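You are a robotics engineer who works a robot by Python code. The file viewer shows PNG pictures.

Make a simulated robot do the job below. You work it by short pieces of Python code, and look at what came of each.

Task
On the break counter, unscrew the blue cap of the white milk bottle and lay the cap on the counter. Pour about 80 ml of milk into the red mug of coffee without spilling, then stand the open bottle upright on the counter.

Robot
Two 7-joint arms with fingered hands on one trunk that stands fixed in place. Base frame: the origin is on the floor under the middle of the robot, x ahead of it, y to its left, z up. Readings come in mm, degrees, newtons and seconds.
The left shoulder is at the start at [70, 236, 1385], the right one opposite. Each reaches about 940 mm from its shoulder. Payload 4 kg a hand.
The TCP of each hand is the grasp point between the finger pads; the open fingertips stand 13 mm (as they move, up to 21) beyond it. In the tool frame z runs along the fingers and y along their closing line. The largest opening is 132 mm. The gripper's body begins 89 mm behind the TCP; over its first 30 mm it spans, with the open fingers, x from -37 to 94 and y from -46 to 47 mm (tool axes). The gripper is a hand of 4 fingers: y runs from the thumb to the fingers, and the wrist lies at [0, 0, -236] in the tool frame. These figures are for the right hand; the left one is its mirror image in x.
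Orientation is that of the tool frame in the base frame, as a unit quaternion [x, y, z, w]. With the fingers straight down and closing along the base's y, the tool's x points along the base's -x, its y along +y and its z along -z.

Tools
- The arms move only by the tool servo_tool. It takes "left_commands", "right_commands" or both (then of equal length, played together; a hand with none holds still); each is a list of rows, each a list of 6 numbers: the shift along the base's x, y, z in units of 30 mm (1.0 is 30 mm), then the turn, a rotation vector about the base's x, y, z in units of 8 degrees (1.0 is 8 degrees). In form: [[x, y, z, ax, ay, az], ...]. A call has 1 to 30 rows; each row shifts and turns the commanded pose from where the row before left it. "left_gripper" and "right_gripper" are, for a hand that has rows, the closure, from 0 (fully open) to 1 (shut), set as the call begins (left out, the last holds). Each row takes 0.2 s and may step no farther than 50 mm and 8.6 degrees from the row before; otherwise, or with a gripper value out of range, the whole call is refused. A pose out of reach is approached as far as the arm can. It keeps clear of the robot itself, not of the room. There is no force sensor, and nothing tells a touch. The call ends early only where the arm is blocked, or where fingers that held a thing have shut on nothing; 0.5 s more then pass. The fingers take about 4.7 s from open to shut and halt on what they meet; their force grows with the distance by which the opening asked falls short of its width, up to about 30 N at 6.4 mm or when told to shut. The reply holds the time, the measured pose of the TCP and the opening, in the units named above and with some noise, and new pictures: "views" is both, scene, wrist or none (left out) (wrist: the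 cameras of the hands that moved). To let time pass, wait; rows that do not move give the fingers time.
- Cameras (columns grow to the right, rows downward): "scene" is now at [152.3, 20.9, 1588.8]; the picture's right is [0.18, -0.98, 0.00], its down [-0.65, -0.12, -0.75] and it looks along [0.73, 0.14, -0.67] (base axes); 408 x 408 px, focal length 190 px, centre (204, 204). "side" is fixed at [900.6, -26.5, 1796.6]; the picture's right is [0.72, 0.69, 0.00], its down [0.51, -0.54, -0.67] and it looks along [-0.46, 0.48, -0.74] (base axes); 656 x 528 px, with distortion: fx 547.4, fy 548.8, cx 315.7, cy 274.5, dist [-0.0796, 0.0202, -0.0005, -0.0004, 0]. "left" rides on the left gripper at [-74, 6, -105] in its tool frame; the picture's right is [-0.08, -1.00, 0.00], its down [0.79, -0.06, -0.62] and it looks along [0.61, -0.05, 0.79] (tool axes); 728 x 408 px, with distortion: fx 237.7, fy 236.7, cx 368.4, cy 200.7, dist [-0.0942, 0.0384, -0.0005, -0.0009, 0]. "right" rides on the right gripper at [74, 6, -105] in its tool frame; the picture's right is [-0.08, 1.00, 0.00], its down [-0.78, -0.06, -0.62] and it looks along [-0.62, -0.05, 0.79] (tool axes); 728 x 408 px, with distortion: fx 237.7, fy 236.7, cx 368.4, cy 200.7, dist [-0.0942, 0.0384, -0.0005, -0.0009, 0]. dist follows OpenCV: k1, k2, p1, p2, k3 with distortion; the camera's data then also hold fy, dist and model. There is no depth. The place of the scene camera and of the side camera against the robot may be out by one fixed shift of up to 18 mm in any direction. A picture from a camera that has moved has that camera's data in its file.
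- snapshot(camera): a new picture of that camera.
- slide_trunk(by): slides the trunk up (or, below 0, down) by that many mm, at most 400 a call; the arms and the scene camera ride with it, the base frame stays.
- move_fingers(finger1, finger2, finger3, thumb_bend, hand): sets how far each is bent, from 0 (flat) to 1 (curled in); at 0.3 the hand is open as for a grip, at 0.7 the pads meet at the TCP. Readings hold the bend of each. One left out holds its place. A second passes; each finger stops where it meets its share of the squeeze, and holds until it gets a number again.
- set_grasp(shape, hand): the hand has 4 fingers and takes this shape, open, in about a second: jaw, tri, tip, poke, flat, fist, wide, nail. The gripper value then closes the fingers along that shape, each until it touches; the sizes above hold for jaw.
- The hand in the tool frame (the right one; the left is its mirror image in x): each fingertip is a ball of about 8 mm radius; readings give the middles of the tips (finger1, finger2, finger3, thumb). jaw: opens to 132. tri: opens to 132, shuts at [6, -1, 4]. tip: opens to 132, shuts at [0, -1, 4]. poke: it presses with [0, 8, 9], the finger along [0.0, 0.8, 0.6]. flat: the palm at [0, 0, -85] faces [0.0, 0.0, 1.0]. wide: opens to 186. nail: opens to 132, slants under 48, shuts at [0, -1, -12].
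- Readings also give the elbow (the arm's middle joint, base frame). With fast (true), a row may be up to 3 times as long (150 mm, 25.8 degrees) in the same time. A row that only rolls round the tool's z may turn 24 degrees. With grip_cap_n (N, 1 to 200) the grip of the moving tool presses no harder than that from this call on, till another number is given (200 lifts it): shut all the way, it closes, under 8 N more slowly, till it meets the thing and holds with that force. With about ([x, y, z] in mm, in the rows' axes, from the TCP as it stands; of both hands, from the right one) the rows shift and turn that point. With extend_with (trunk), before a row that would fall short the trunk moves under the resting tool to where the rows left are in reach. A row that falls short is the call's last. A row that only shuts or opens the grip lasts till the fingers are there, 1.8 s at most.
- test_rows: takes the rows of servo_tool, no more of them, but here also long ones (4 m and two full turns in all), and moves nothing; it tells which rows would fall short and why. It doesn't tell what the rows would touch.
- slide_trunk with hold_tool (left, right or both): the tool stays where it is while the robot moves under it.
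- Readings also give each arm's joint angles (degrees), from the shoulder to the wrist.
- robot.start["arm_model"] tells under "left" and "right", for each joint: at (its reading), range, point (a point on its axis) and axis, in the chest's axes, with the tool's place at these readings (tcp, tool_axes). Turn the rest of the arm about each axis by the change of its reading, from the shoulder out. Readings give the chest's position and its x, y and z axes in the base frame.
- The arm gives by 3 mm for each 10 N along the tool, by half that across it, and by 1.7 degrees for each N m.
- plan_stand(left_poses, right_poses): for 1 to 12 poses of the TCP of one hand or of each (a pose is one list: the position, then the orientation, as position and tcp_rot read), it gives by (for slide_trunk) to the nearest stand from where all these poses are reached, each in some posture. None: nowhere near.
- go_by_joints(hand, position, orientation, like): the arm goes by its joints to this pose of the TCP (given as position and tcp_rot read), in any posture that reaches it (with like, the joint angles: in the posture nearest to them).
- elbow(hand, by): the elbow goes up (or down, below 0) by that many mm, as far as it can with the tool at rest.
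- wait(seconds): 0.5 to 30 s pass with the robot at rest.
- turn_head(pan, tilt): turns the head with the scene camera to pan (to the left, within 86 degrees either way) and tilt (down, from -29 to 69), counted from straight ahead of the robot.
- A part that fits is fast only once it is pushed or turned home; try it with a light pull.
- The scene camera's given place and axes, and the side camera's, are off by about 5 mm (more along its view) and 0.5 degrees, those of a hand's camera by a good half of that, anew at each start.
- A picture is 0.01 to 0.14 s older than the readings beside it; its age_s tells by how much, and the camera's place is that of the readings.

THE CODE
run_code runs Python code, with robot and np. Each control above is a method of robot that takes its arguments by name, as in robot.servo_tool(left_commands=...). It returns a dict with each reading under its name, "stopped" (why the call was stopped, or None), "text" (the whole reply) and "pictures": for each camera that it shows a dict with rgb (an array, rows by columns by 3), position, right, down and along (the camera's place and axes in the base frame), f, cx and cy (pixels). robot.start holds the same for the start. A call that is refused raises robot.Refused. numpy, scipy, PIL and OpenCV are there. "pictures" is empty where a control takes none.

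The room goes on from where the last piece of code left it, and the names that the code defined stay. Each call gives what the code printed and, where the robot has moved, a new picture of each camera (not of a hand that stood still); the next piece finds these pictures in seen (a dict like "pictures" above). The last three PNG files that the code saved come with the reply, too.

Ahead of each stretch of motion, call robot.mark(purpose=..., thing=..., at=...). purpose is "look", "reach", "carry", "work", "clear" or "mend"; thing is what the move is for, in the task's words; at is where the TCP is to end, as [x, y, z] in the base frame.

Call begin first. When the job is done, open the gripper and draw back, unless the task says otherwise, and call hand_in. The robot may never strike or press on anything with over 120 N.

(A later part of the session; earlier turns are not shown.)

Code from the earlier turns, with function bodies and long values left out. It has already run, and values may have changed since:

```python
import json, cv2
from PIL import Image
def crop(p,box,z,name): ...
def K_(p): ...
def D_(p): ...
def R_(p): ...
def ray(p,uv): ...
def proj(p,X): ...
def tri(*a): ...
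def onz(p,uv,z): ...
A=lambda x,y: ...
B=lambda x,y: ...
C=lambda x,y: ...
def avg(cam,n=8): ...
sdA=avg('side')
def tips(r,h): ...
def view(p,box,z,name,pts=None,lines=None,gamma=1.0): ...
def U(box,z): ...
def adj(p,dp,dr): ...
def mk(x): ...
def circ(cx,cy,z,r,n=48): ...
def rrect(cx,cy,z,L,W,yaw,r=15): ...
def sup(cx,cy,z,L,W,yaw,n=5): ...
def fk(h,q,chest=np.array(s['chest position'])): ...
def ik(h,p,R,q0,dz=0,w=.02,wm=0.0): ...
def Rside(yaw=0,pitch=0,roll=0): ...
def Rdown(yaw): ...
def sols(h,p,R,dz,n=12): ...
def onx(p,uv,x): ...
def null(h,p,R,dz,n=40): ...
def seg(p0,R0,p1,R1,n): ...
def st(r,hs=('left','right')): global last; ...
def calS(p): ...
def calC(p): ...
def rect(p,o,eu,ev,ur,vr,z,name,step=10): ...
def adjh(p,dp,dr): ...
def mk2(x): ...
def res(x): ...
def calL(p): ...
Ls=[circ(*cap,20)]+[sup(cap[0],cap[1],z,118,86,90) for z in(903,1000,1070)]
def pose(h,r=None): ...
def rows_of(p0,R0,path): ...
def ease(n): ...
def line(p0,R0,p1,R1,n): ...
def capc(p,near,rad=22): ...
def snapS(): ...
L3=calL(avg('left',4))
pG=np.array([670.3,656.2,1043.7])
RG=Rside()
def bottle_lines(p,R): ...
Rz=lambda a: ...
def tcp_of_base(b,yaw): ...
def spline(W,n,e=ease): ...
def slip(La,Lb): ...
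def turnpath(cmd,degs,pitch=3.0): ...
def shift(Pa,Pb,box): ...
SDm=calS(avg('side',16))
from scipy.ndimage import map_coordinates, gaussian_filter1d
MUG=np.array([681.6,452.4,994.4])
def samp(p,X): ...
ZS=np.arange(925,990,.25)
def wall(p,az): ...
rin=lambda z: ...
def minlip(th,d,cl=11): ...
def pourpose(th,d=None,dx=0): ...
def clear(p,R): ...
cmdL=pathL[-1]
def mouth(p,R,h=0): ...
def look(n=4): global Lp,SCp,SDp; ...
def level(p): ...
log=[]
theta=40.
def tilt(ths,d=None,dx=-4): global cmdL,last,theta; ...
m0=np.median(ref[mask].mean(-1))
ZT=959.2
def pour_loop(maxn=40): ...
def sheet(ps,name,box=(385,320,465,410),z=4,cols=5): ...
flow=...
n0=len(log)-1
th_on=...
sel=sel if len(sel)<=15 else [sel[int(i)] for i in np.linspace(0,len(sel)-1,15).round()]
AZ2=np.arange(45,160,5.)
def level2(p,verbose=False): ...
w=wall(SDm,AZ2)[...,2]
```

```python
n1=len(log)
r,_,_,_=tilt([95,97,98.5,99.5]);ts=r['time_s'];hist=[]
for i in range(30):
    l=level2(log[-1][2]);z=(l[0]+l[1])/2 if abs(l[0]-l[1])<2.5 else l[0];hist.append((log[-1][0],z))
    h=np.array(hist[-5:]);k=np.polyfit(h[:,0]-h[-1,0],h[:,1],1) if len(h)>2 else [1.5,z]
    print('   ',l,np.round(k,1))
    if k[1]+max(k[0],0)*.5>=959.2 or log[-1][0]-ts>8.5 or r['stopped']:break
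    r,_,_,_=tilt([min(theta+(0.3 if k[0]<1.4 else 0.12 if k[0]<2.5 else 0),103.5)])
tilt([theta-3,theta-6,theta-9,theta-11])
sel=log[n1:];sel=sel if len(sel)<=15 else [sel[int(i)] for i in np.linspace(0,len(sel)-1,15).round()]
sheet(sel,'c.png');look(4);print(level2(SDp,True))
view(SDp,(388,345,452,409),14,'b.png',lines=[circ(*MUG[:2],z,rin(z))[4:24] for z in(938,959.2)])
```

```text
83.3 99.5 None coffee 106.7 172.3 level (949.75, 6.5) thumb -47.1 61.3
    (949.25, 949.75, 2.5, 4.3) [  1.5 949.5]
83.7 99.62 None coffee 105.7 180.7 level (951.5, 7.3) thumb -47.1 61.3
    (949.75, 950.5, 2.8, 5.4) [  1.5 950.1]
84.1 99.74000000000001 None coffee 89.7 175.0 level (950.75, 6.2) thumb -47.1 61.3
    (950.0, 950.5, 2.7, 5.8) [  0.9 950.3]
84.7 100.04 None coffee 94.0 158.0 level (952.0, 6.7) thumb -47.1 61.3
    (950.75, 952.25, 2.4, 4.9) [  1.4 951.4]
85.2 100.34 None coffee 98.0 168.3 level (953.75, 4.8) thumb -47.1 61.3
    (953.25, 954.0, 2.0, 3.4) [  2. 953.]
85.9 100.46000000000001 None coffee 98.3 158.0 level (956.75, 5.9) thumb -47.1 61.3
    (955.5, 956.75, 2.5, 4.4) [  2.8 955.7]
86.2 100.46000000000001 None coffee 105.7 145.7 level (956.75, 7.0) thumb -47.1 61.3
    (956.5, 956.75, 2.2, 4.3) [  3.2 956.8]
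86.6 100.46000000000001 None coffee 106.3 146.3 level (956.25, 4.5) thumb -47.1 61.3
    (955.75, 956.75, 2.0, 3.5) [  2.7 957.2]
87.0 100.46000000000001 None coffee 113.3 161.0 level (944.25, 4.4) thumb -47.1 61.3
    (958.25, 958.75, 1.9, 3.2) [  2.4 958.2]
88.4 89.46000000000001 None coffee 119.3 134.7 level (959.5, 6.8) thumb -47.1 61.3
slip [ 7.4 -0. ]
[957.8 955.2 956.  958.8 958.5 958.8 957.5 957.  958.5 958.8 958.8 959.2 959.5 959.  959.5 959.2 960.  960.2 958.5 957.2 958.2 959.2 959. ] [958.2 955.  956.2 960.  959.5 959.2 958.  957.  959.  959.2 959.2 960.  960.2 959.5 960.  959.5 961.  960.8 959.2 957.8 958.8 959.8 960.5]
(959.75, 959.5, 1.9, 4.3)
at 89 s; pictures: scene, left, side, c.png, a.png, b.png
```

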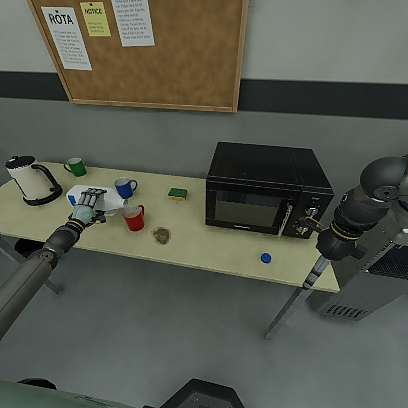

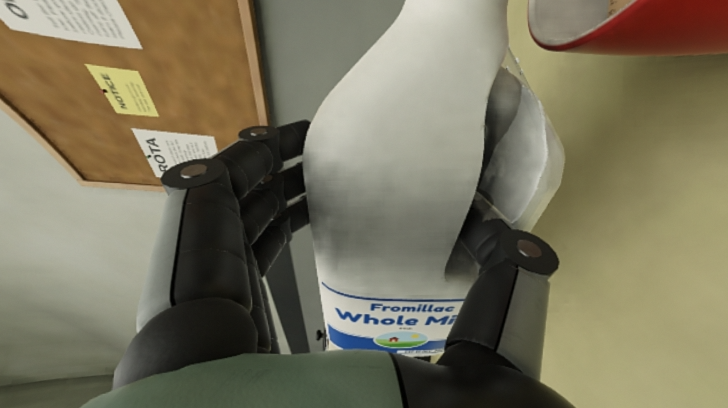

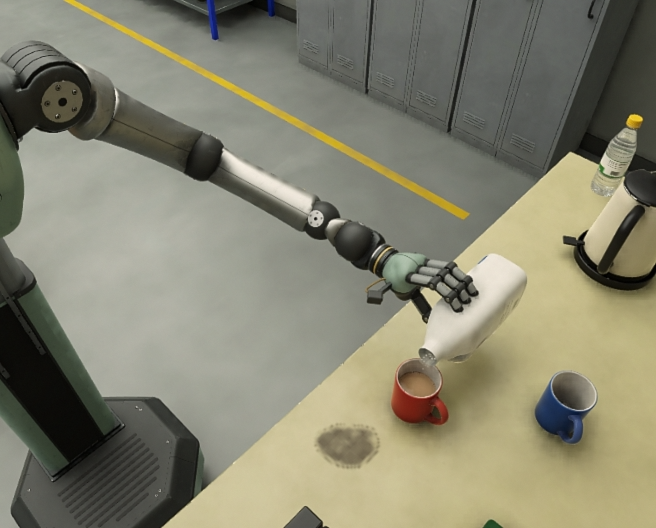

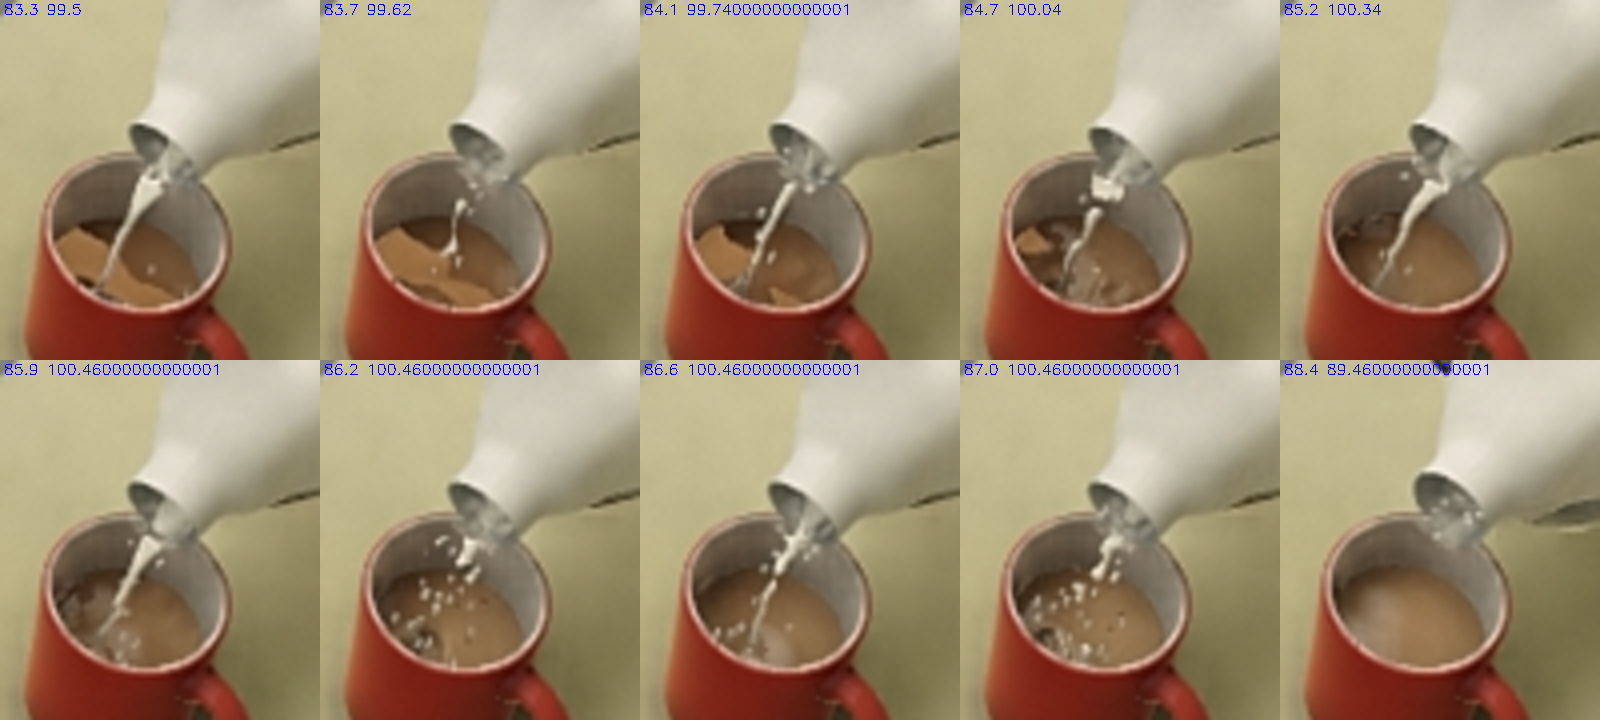

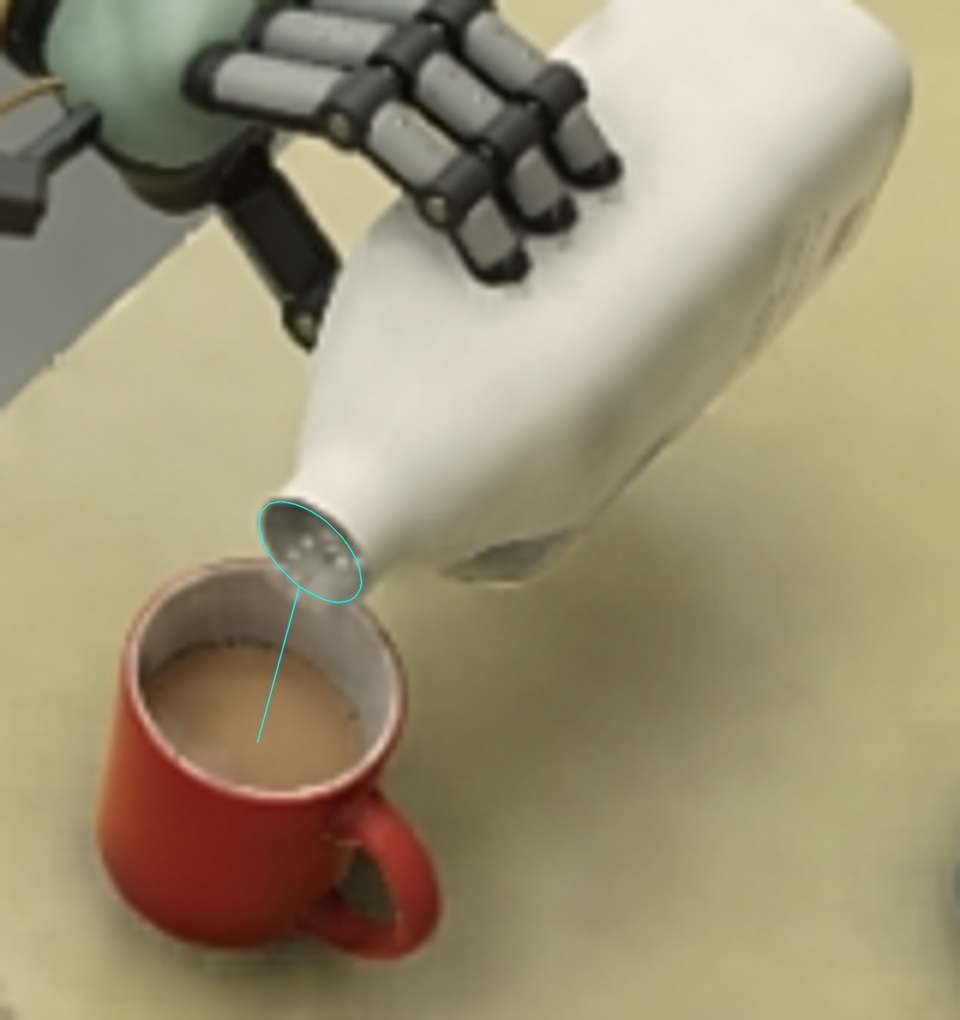

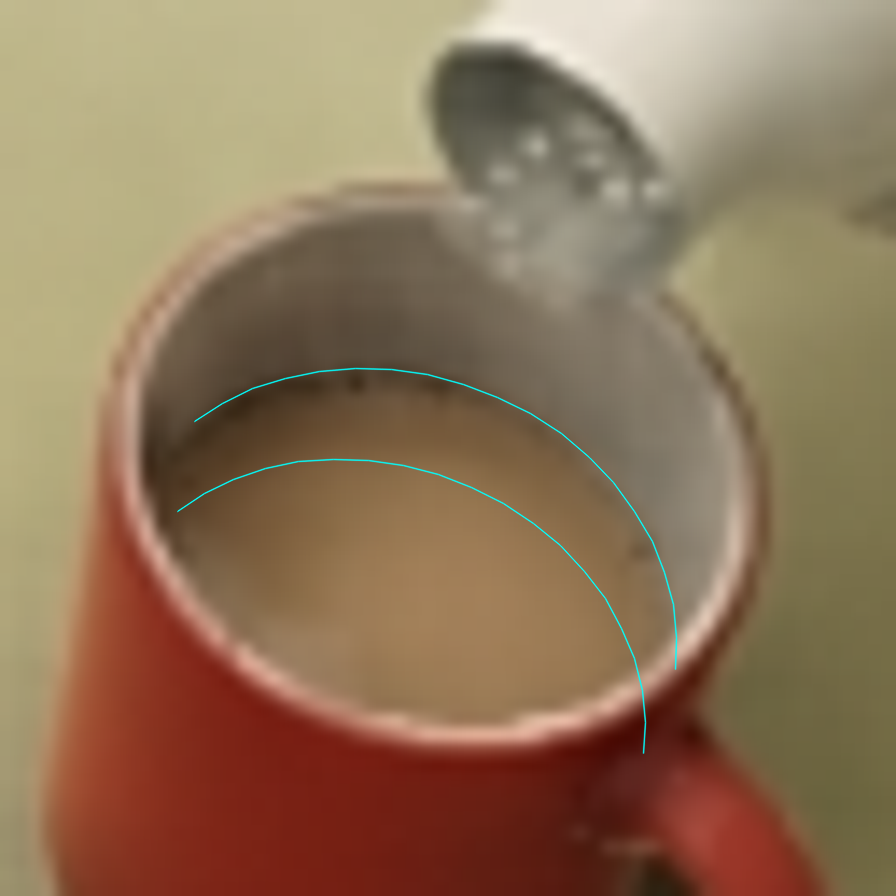

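```python
path=[pourpose(t_,d_,-2.5) for t_,d_ in((86,14),(81,16),(76,17),(71,19),(66,22),(61,26))]
pa=path[-1][0];pe=pG+[0,0,14]
n=15
for i in range(1,n+1):
    u=i/n;e_=1-(1-u)**1.35;sy=.45*u+.55*(3*u*u-2*u**3)
    path.append((pa+(pe-pa)*sy+[0,0,24*np.sin(np.pi*u)],Rside(0,0,61*(1-e_))))
print(np.array([q[0] for q in path]).T.round(0));cl=[clear(*q) for q in path];print(cl)
t=robot.test_rows(left_commands=rows_of(*cmdL,path))['text'];print(t)
if 'short' not in t and min(c_[0] for c_ in cl)>=14 and min(c_[1] for c_ in cl)>=13:
    robot.mark(purpose='carry',thing='white milk bottle',at=[670,656,1044])
    r=robot.servo_tool(left_commands=rows_of(*cmdL,path));st(r,['left']);cmdL=path[-1]
    Lq=calL(avg('left',2));print(slip(L3,Lq));SDq=calS(avg('side',4));print(level2(SDq))
    view(SDq,(370,200,540,435),5,'a.png',lines=bottle_lines(*cmdL))
```

```text
[[ 671.  671.  671.  671.  671.  671.  671.  671.  671.  671.  671.  671.  671.  670.  670.  670.  670.  670.  670.  670.  670.]
 [ 565.  570.  573.  576.  580.  584.  586.  590.  594.  599.  605.  611.  617.  623.  629.  635.  641.  646.  650.  654.  656.]
 [1064. 1059. 1056. 1056. 1057. 1060. 1064. 1069. 1073. 1077. 1080. 1082. 1083. 1082. 1081. 1079. 1076. 1072. 1068. 1063. 1058.]]
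[(18, 68), (18, 51), (17, 38), (18, 28), (21, 20), (25, 15), (32, 12), (39, 11), (47, 11), (54, 12), (60, 13), (65, 14), (68, 16), (69, 17), (71, 18), (73, 19), (74, 19), (76, 19), (76, 18), (77, 17), (78, 14)]
every row is in reach
left fingertips at the last pose, as now bent (base frame): [[676.0, 689.0, 1081.0], [676.0, 690.0, 1058.0], [676.0, 690.0, 1035.0], [674.0, 610.0, 1058.0]]
at 90 s; pictures: scene, side
```

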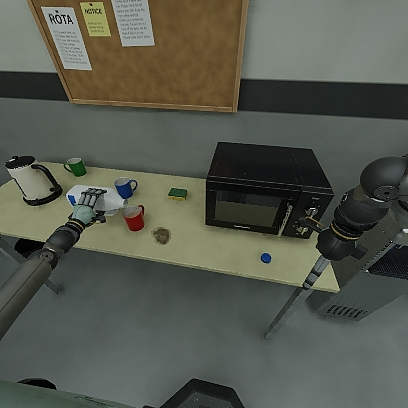

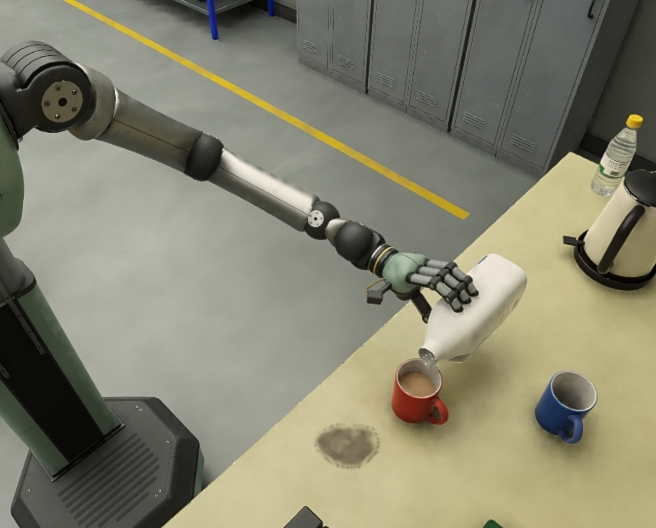

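```python
N=len(path)
path=[(p_+[0,0,10*np.sin(np.pi*(i+1)/N)],R_q) for i,(p_,R_q) in enumerate(path)]
print([clear(*q) for q in path])
robot.mark(purpose='carry',thing='white milk bottle',at=[670,656,1044])
r=robot.servo_tool(left_commands=rows_of(*cmdL,path));st(r,['left']);cmdL=path[-1]
Lq=calL(avg('left',2));print(slip(L3,Lq));SDq=calS(avg('side',4));print(level2(SDq))
view(SDq,(370,200,540,435),5,'a.png',lines=bottle_lines(*cmdL))
```

```text
[(19, 69), (19, 54), (18, 42), (21, 33), (24, 27), (30, 23), (38, 21), (46, 21), (54, 21), (60, 22), (65, 23), (69, 24), (70, 25), (71, 26), (73, 26), (74, 26), (75, 25), (76, 23), (77, 21), (77, 18), (78, 14)]
t 94.9 stopped None chest [6.6, 3.2, 1383.9]
left [671.4, 658.5, 1057.6] [0.001, 0.708, 0.004, 0.706] w 61.5 q [10.7, 38.2, 25.7, 57.2, -33.8, 19.2, 110.4] tips [[-22.9, 32.3, 5.7], [0.4, 34.0, 5.0], [22.5, 34.2, 5.7], [0.0, -45.5, 2.9]]
[3.4 1.4]
(959.75, 960.0, 1.5, 3.7)
at 95 s; pictures: scene, left, side, a.png
```

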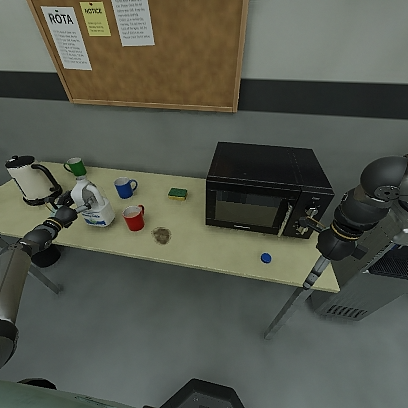

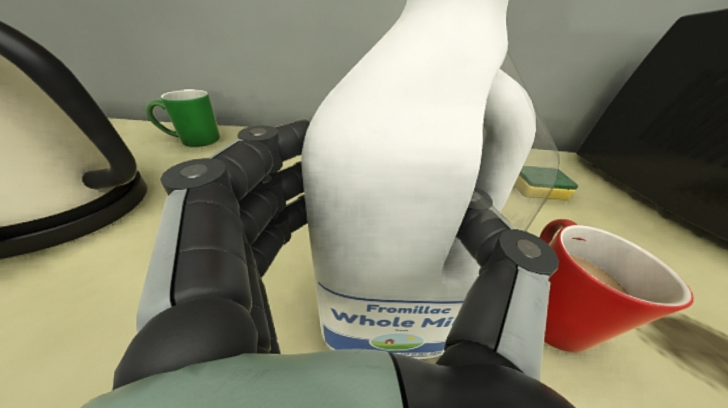

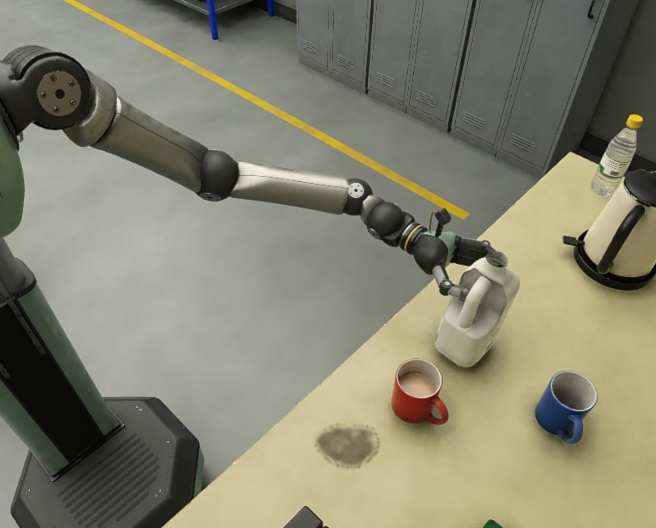

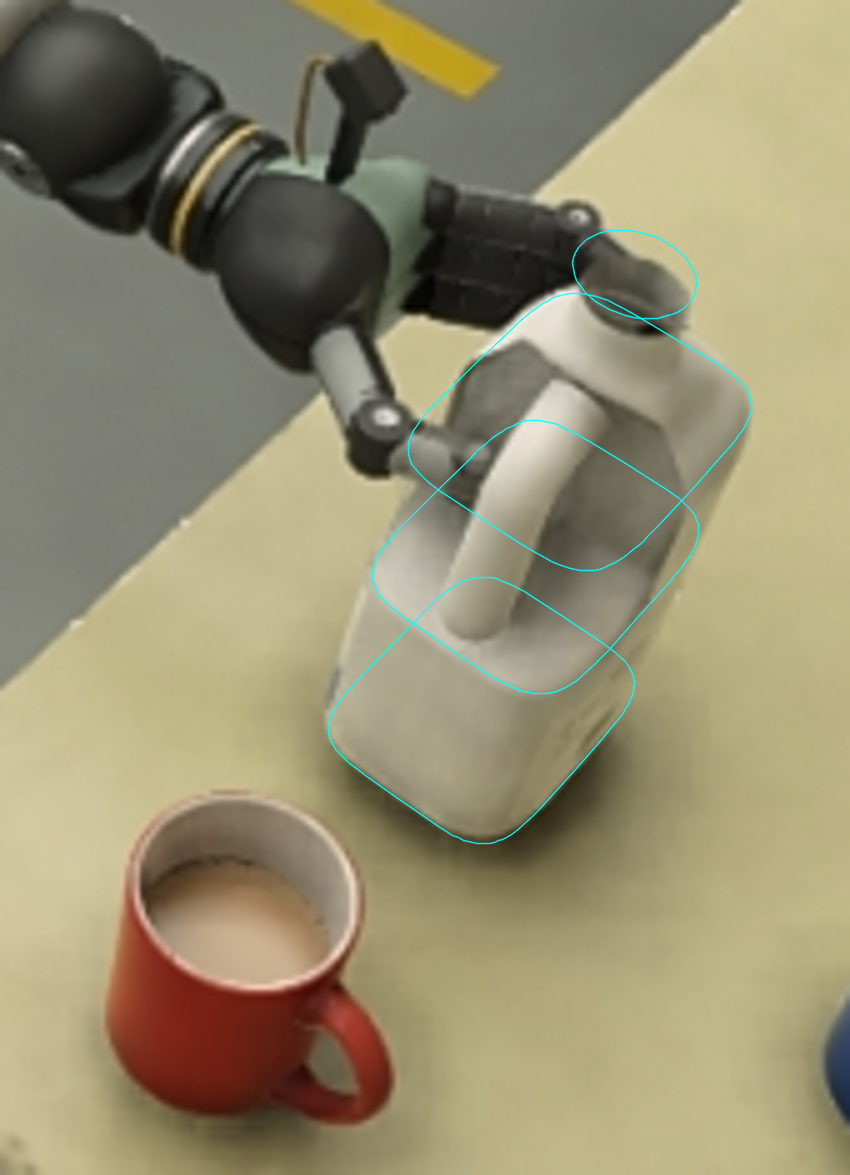

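```python
path=[(pG+[0,0,z],RG) for z in(8,3.5,1,0)]
r=robot.servo_tool(left_commands=rows_of(*cmdL,path));st(r,['left']);cmdL=path[-1]
robot.mark(purpose='clear',thing='white milk bottle',at=[480,630,1075])
r=robot.servo_tool(left_commands=[[0]*6],left_gripper=0.41);st(r,['left'])
Sa=snapS()
path=[(pG+q,RG) for q in([-3,-1.2,0],[-10,-1.7,0],[-21,-2,0],[-35,-2,0],[-50,-2,0],[-64,-2,0])]
if r['left_width']>72:
    r=robot.servo_tool(left_commands=rows_of(*cmdL,path));st(r,['left']);cmdL=path[-1]
Sb=snapS();print(shift(Sa,Sb,(440,330,505,378)))
view(Sb,(370,200,540,435),5,'a.png',lines=Ls)
```

```text
t 95.9 stopped None chest [6.2, 3.0, 1383.9]
left [671.9, 657.3, 1045.3] [-0.001, 0.707, 0.005, 0.707] w 61.5 q [11.7, 37.9, 24.5, 54.4, -33.4, 21.0, 109.1] tips [[-22.9, 32.3, 5.7], [0.4, 34.0, 5.0], [22.5, 34.2, 5.7], [0.0, -45.5, 2.9]]
t 97.4 stopped None chest [4.2, 0.5, 1382.7]
left [670.5, 656.8, 1047.1] [0.001, 0.706, 0.002, 0.708] w 80.0 q [12.1, 38.3, 24.2, 53.5, -33.7, 21.8, 109.0] tips [[-23.3, 46.6, 6.3], [0.4, 47.6, 4.9], [22.9, 46.6, 4.7], [0.2, -53.1, 3.6]]
t 99.2 stopped None chest [3.5, 1.1, 1383.8]
left [607.3, 652.4, 1045.7] [0.001, 0.707, 0.001, 0.708] w 80.0 q [-1.0, 35.2, 33.8, 66.9, -35.5, 20.2, 111.7] tips [[-23.3, 46.6, 6.3], [0.4, 47.6, 4.9], [22.9, 46.6, 4.7], [-1.1, -49.9, 3.8]]
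[-0.71, 0.46]
at 99 s; pictures: scene, left, side, a.png
```

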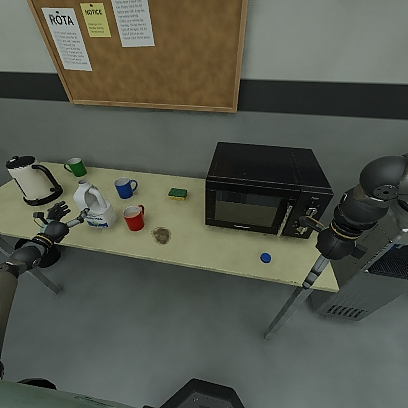

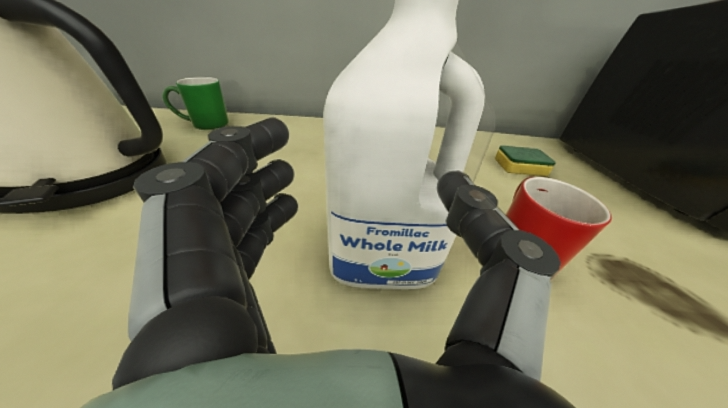

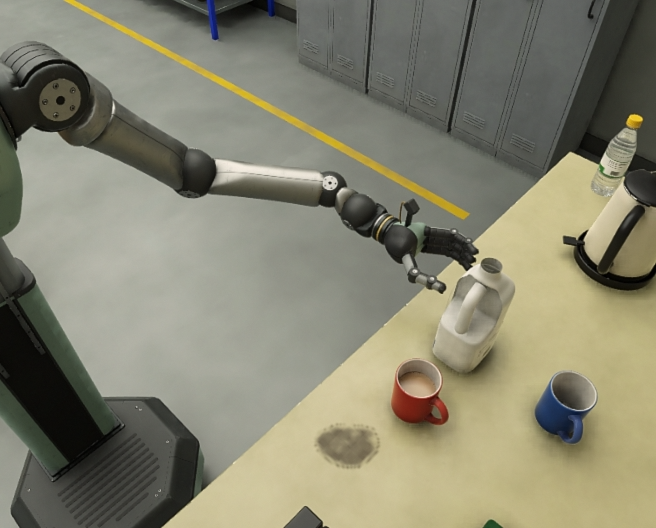

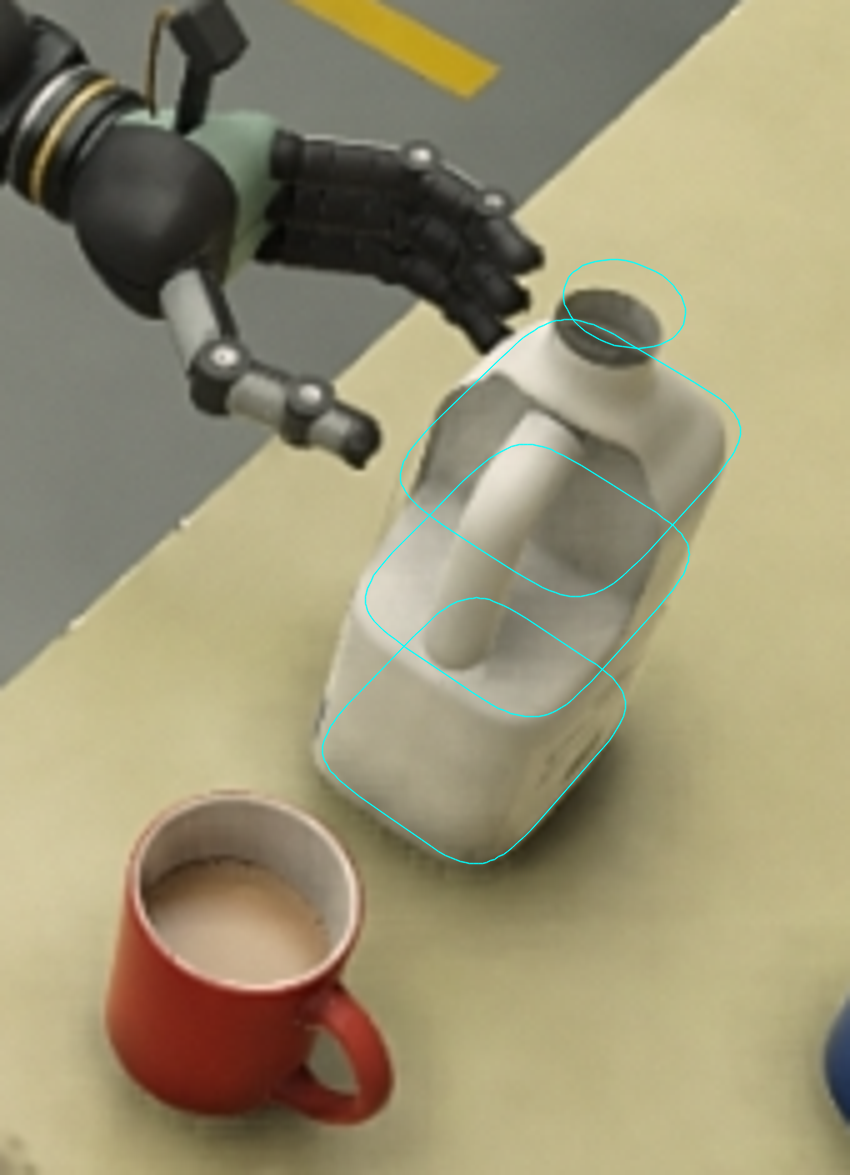

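```python
path=line(*cmdL,[480,630,1075],RG,9)
r=robot.servo_tool(left_commands=rows_of(*cmdL,path),left_gripper=0.0);st(r);cmdL=path[-1]
SF=calS(avg('side',10));l=level2(SF,True);print(l,'ml',((l[0]+l[1])/2-938)*np.pi*34.7**2/1000)
bx=(340,240,620,470)
Image.fromarray(np.hstack([np.asarray(q['rgb'])[bx[1]:bx[3],bx[0]:bx[2]] for q in(sdA,SF)]).astype(np.uint8)).resize((1680,690),Image.BICUBIC).save('a.png')
view(calC(avg('scene',6)),(0,130,360,310),4,'b.png')
```

```text
t 101.6 stopped None chest [3.1, 1.1, 1383.7]
left [481.1, 630.6, 1076.0] [0.0, 0.706, 0.002, 0.708] w 132.1 q [-22.7, 26.5, 50.2, 91.5, -39.1, 19.2, 119.2] tips [[-22.5, 74.5, 4.8], [0.0, 75.3, 6.2], [22.9, 73.9, 5.2], [0.0, -76.5, 4.2]]
right [486.0, -242.1, 1090.8] [0.88, 0.474, -0.001, 0.002] w 131.6 q [123.6, 40.3, -132.6, 114.8, -62.5, 14.8, -168.0] tips [[22.5, 74.1, 4.6], [-0.4, 73.9, 6.3], [-22.8, 73.9, 4.4], [0.4, -75.4, 4.3]]
[958.  960.2 956.5 959.  954.8 959.  958.2 958.  958.8 958.8 958.8 959.2 960.  959.2 959.5 959.2 960.5 960.2 959.2 958.2 958.2 959.  958.8] [958.2 961.  956.8 959.8 954.5 971.2 958.5 958.5 959.2 959.5 959.2 960.8 960.8 960.2 960.  959.5 961.  960.8 960.  960.  959.  959.5 960. ]
(959.5, 959.0, 1.6, 3.6) ml 80.38365633804486
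at 102 s; pictures: scene, left, side, a.png, b.png
```

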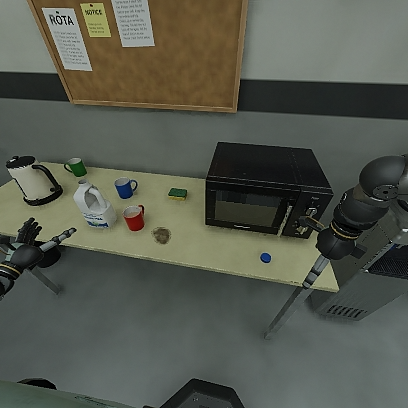

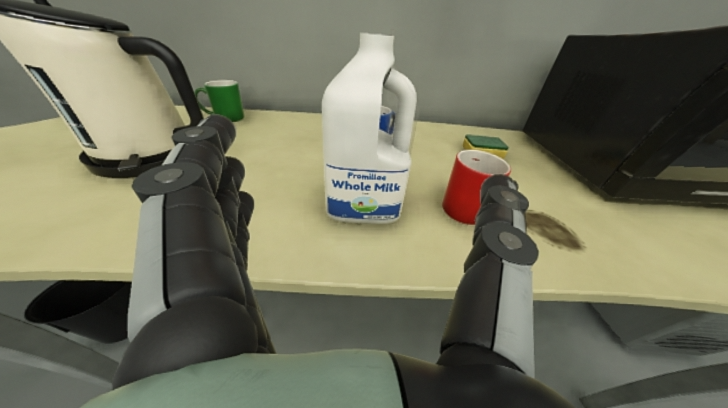

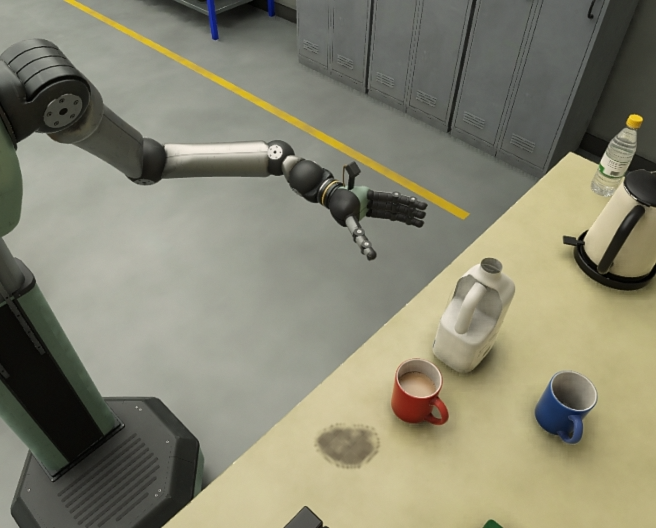

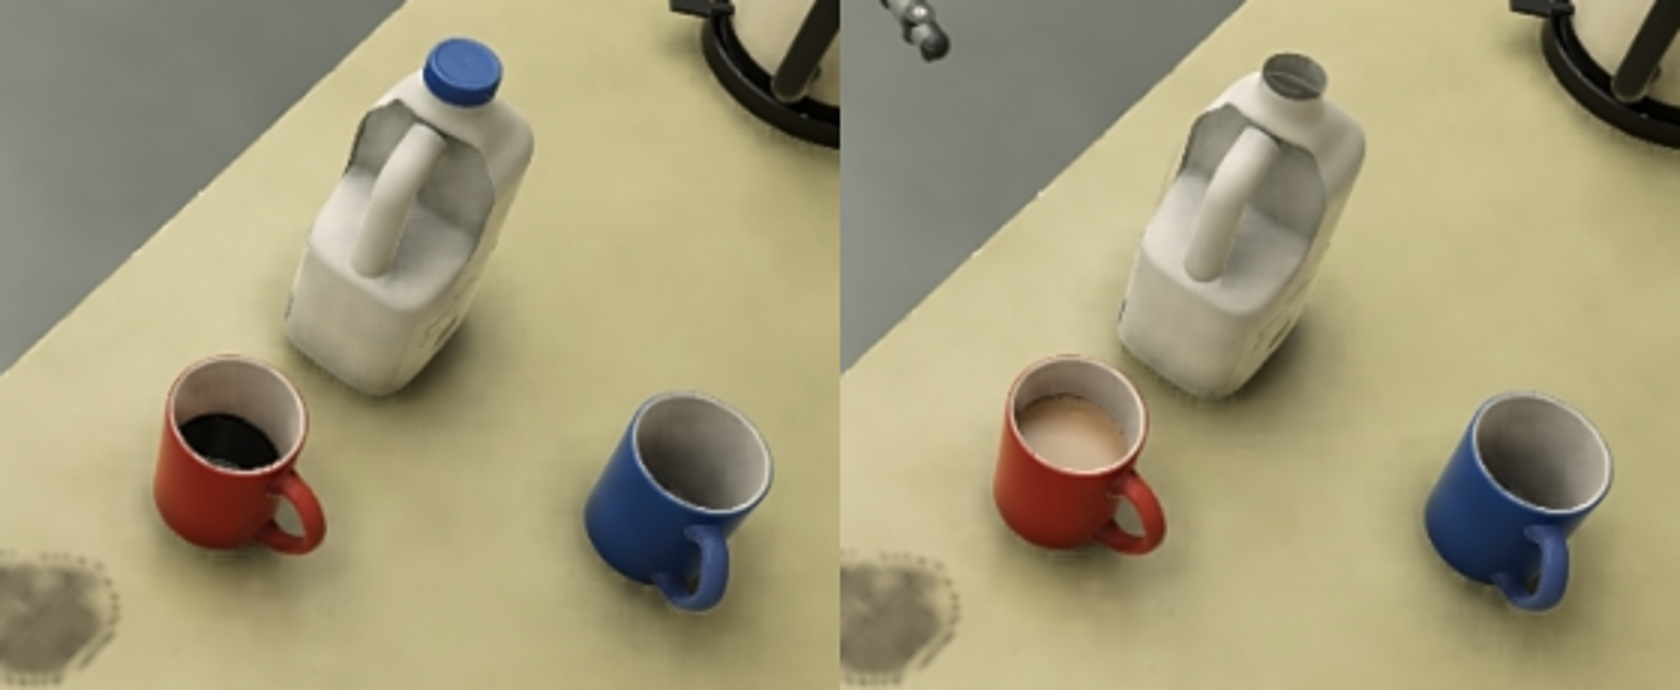

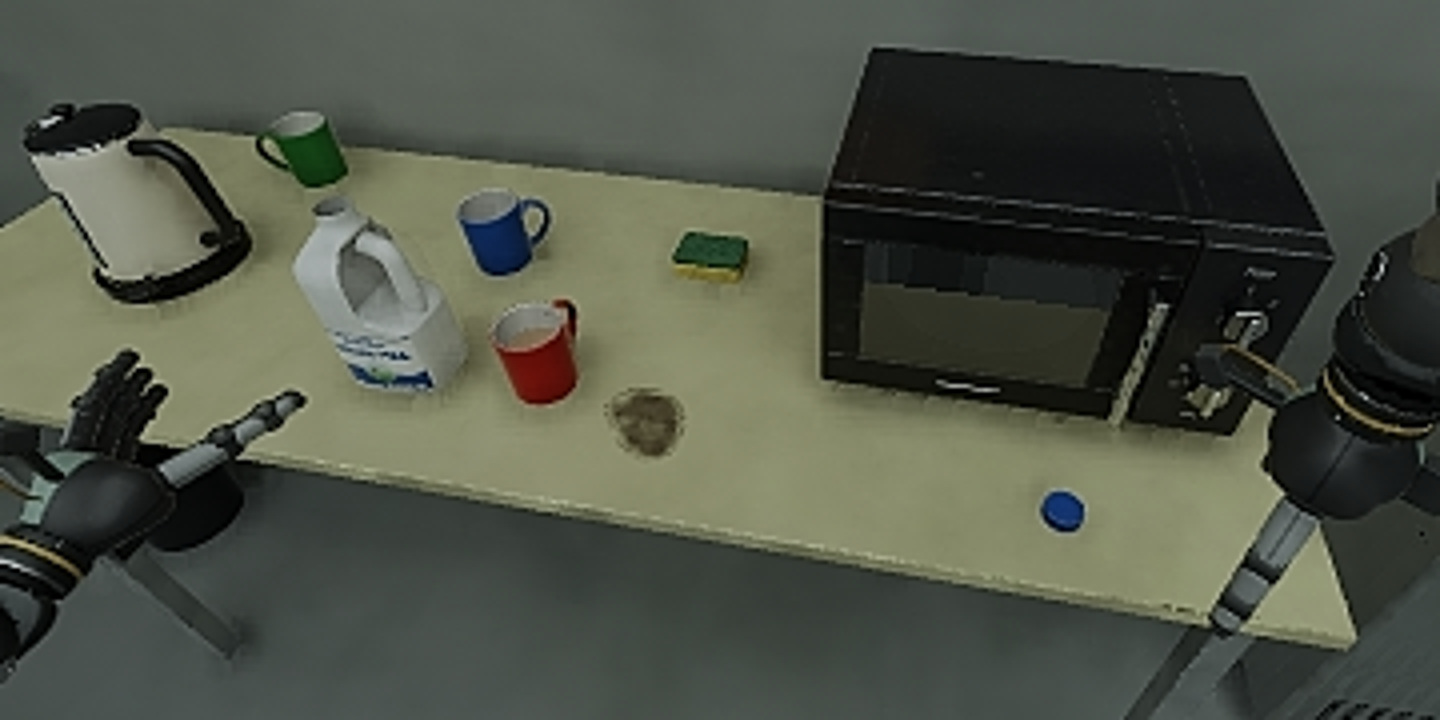

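Request:
hand_in()

```text
Handed in.
```

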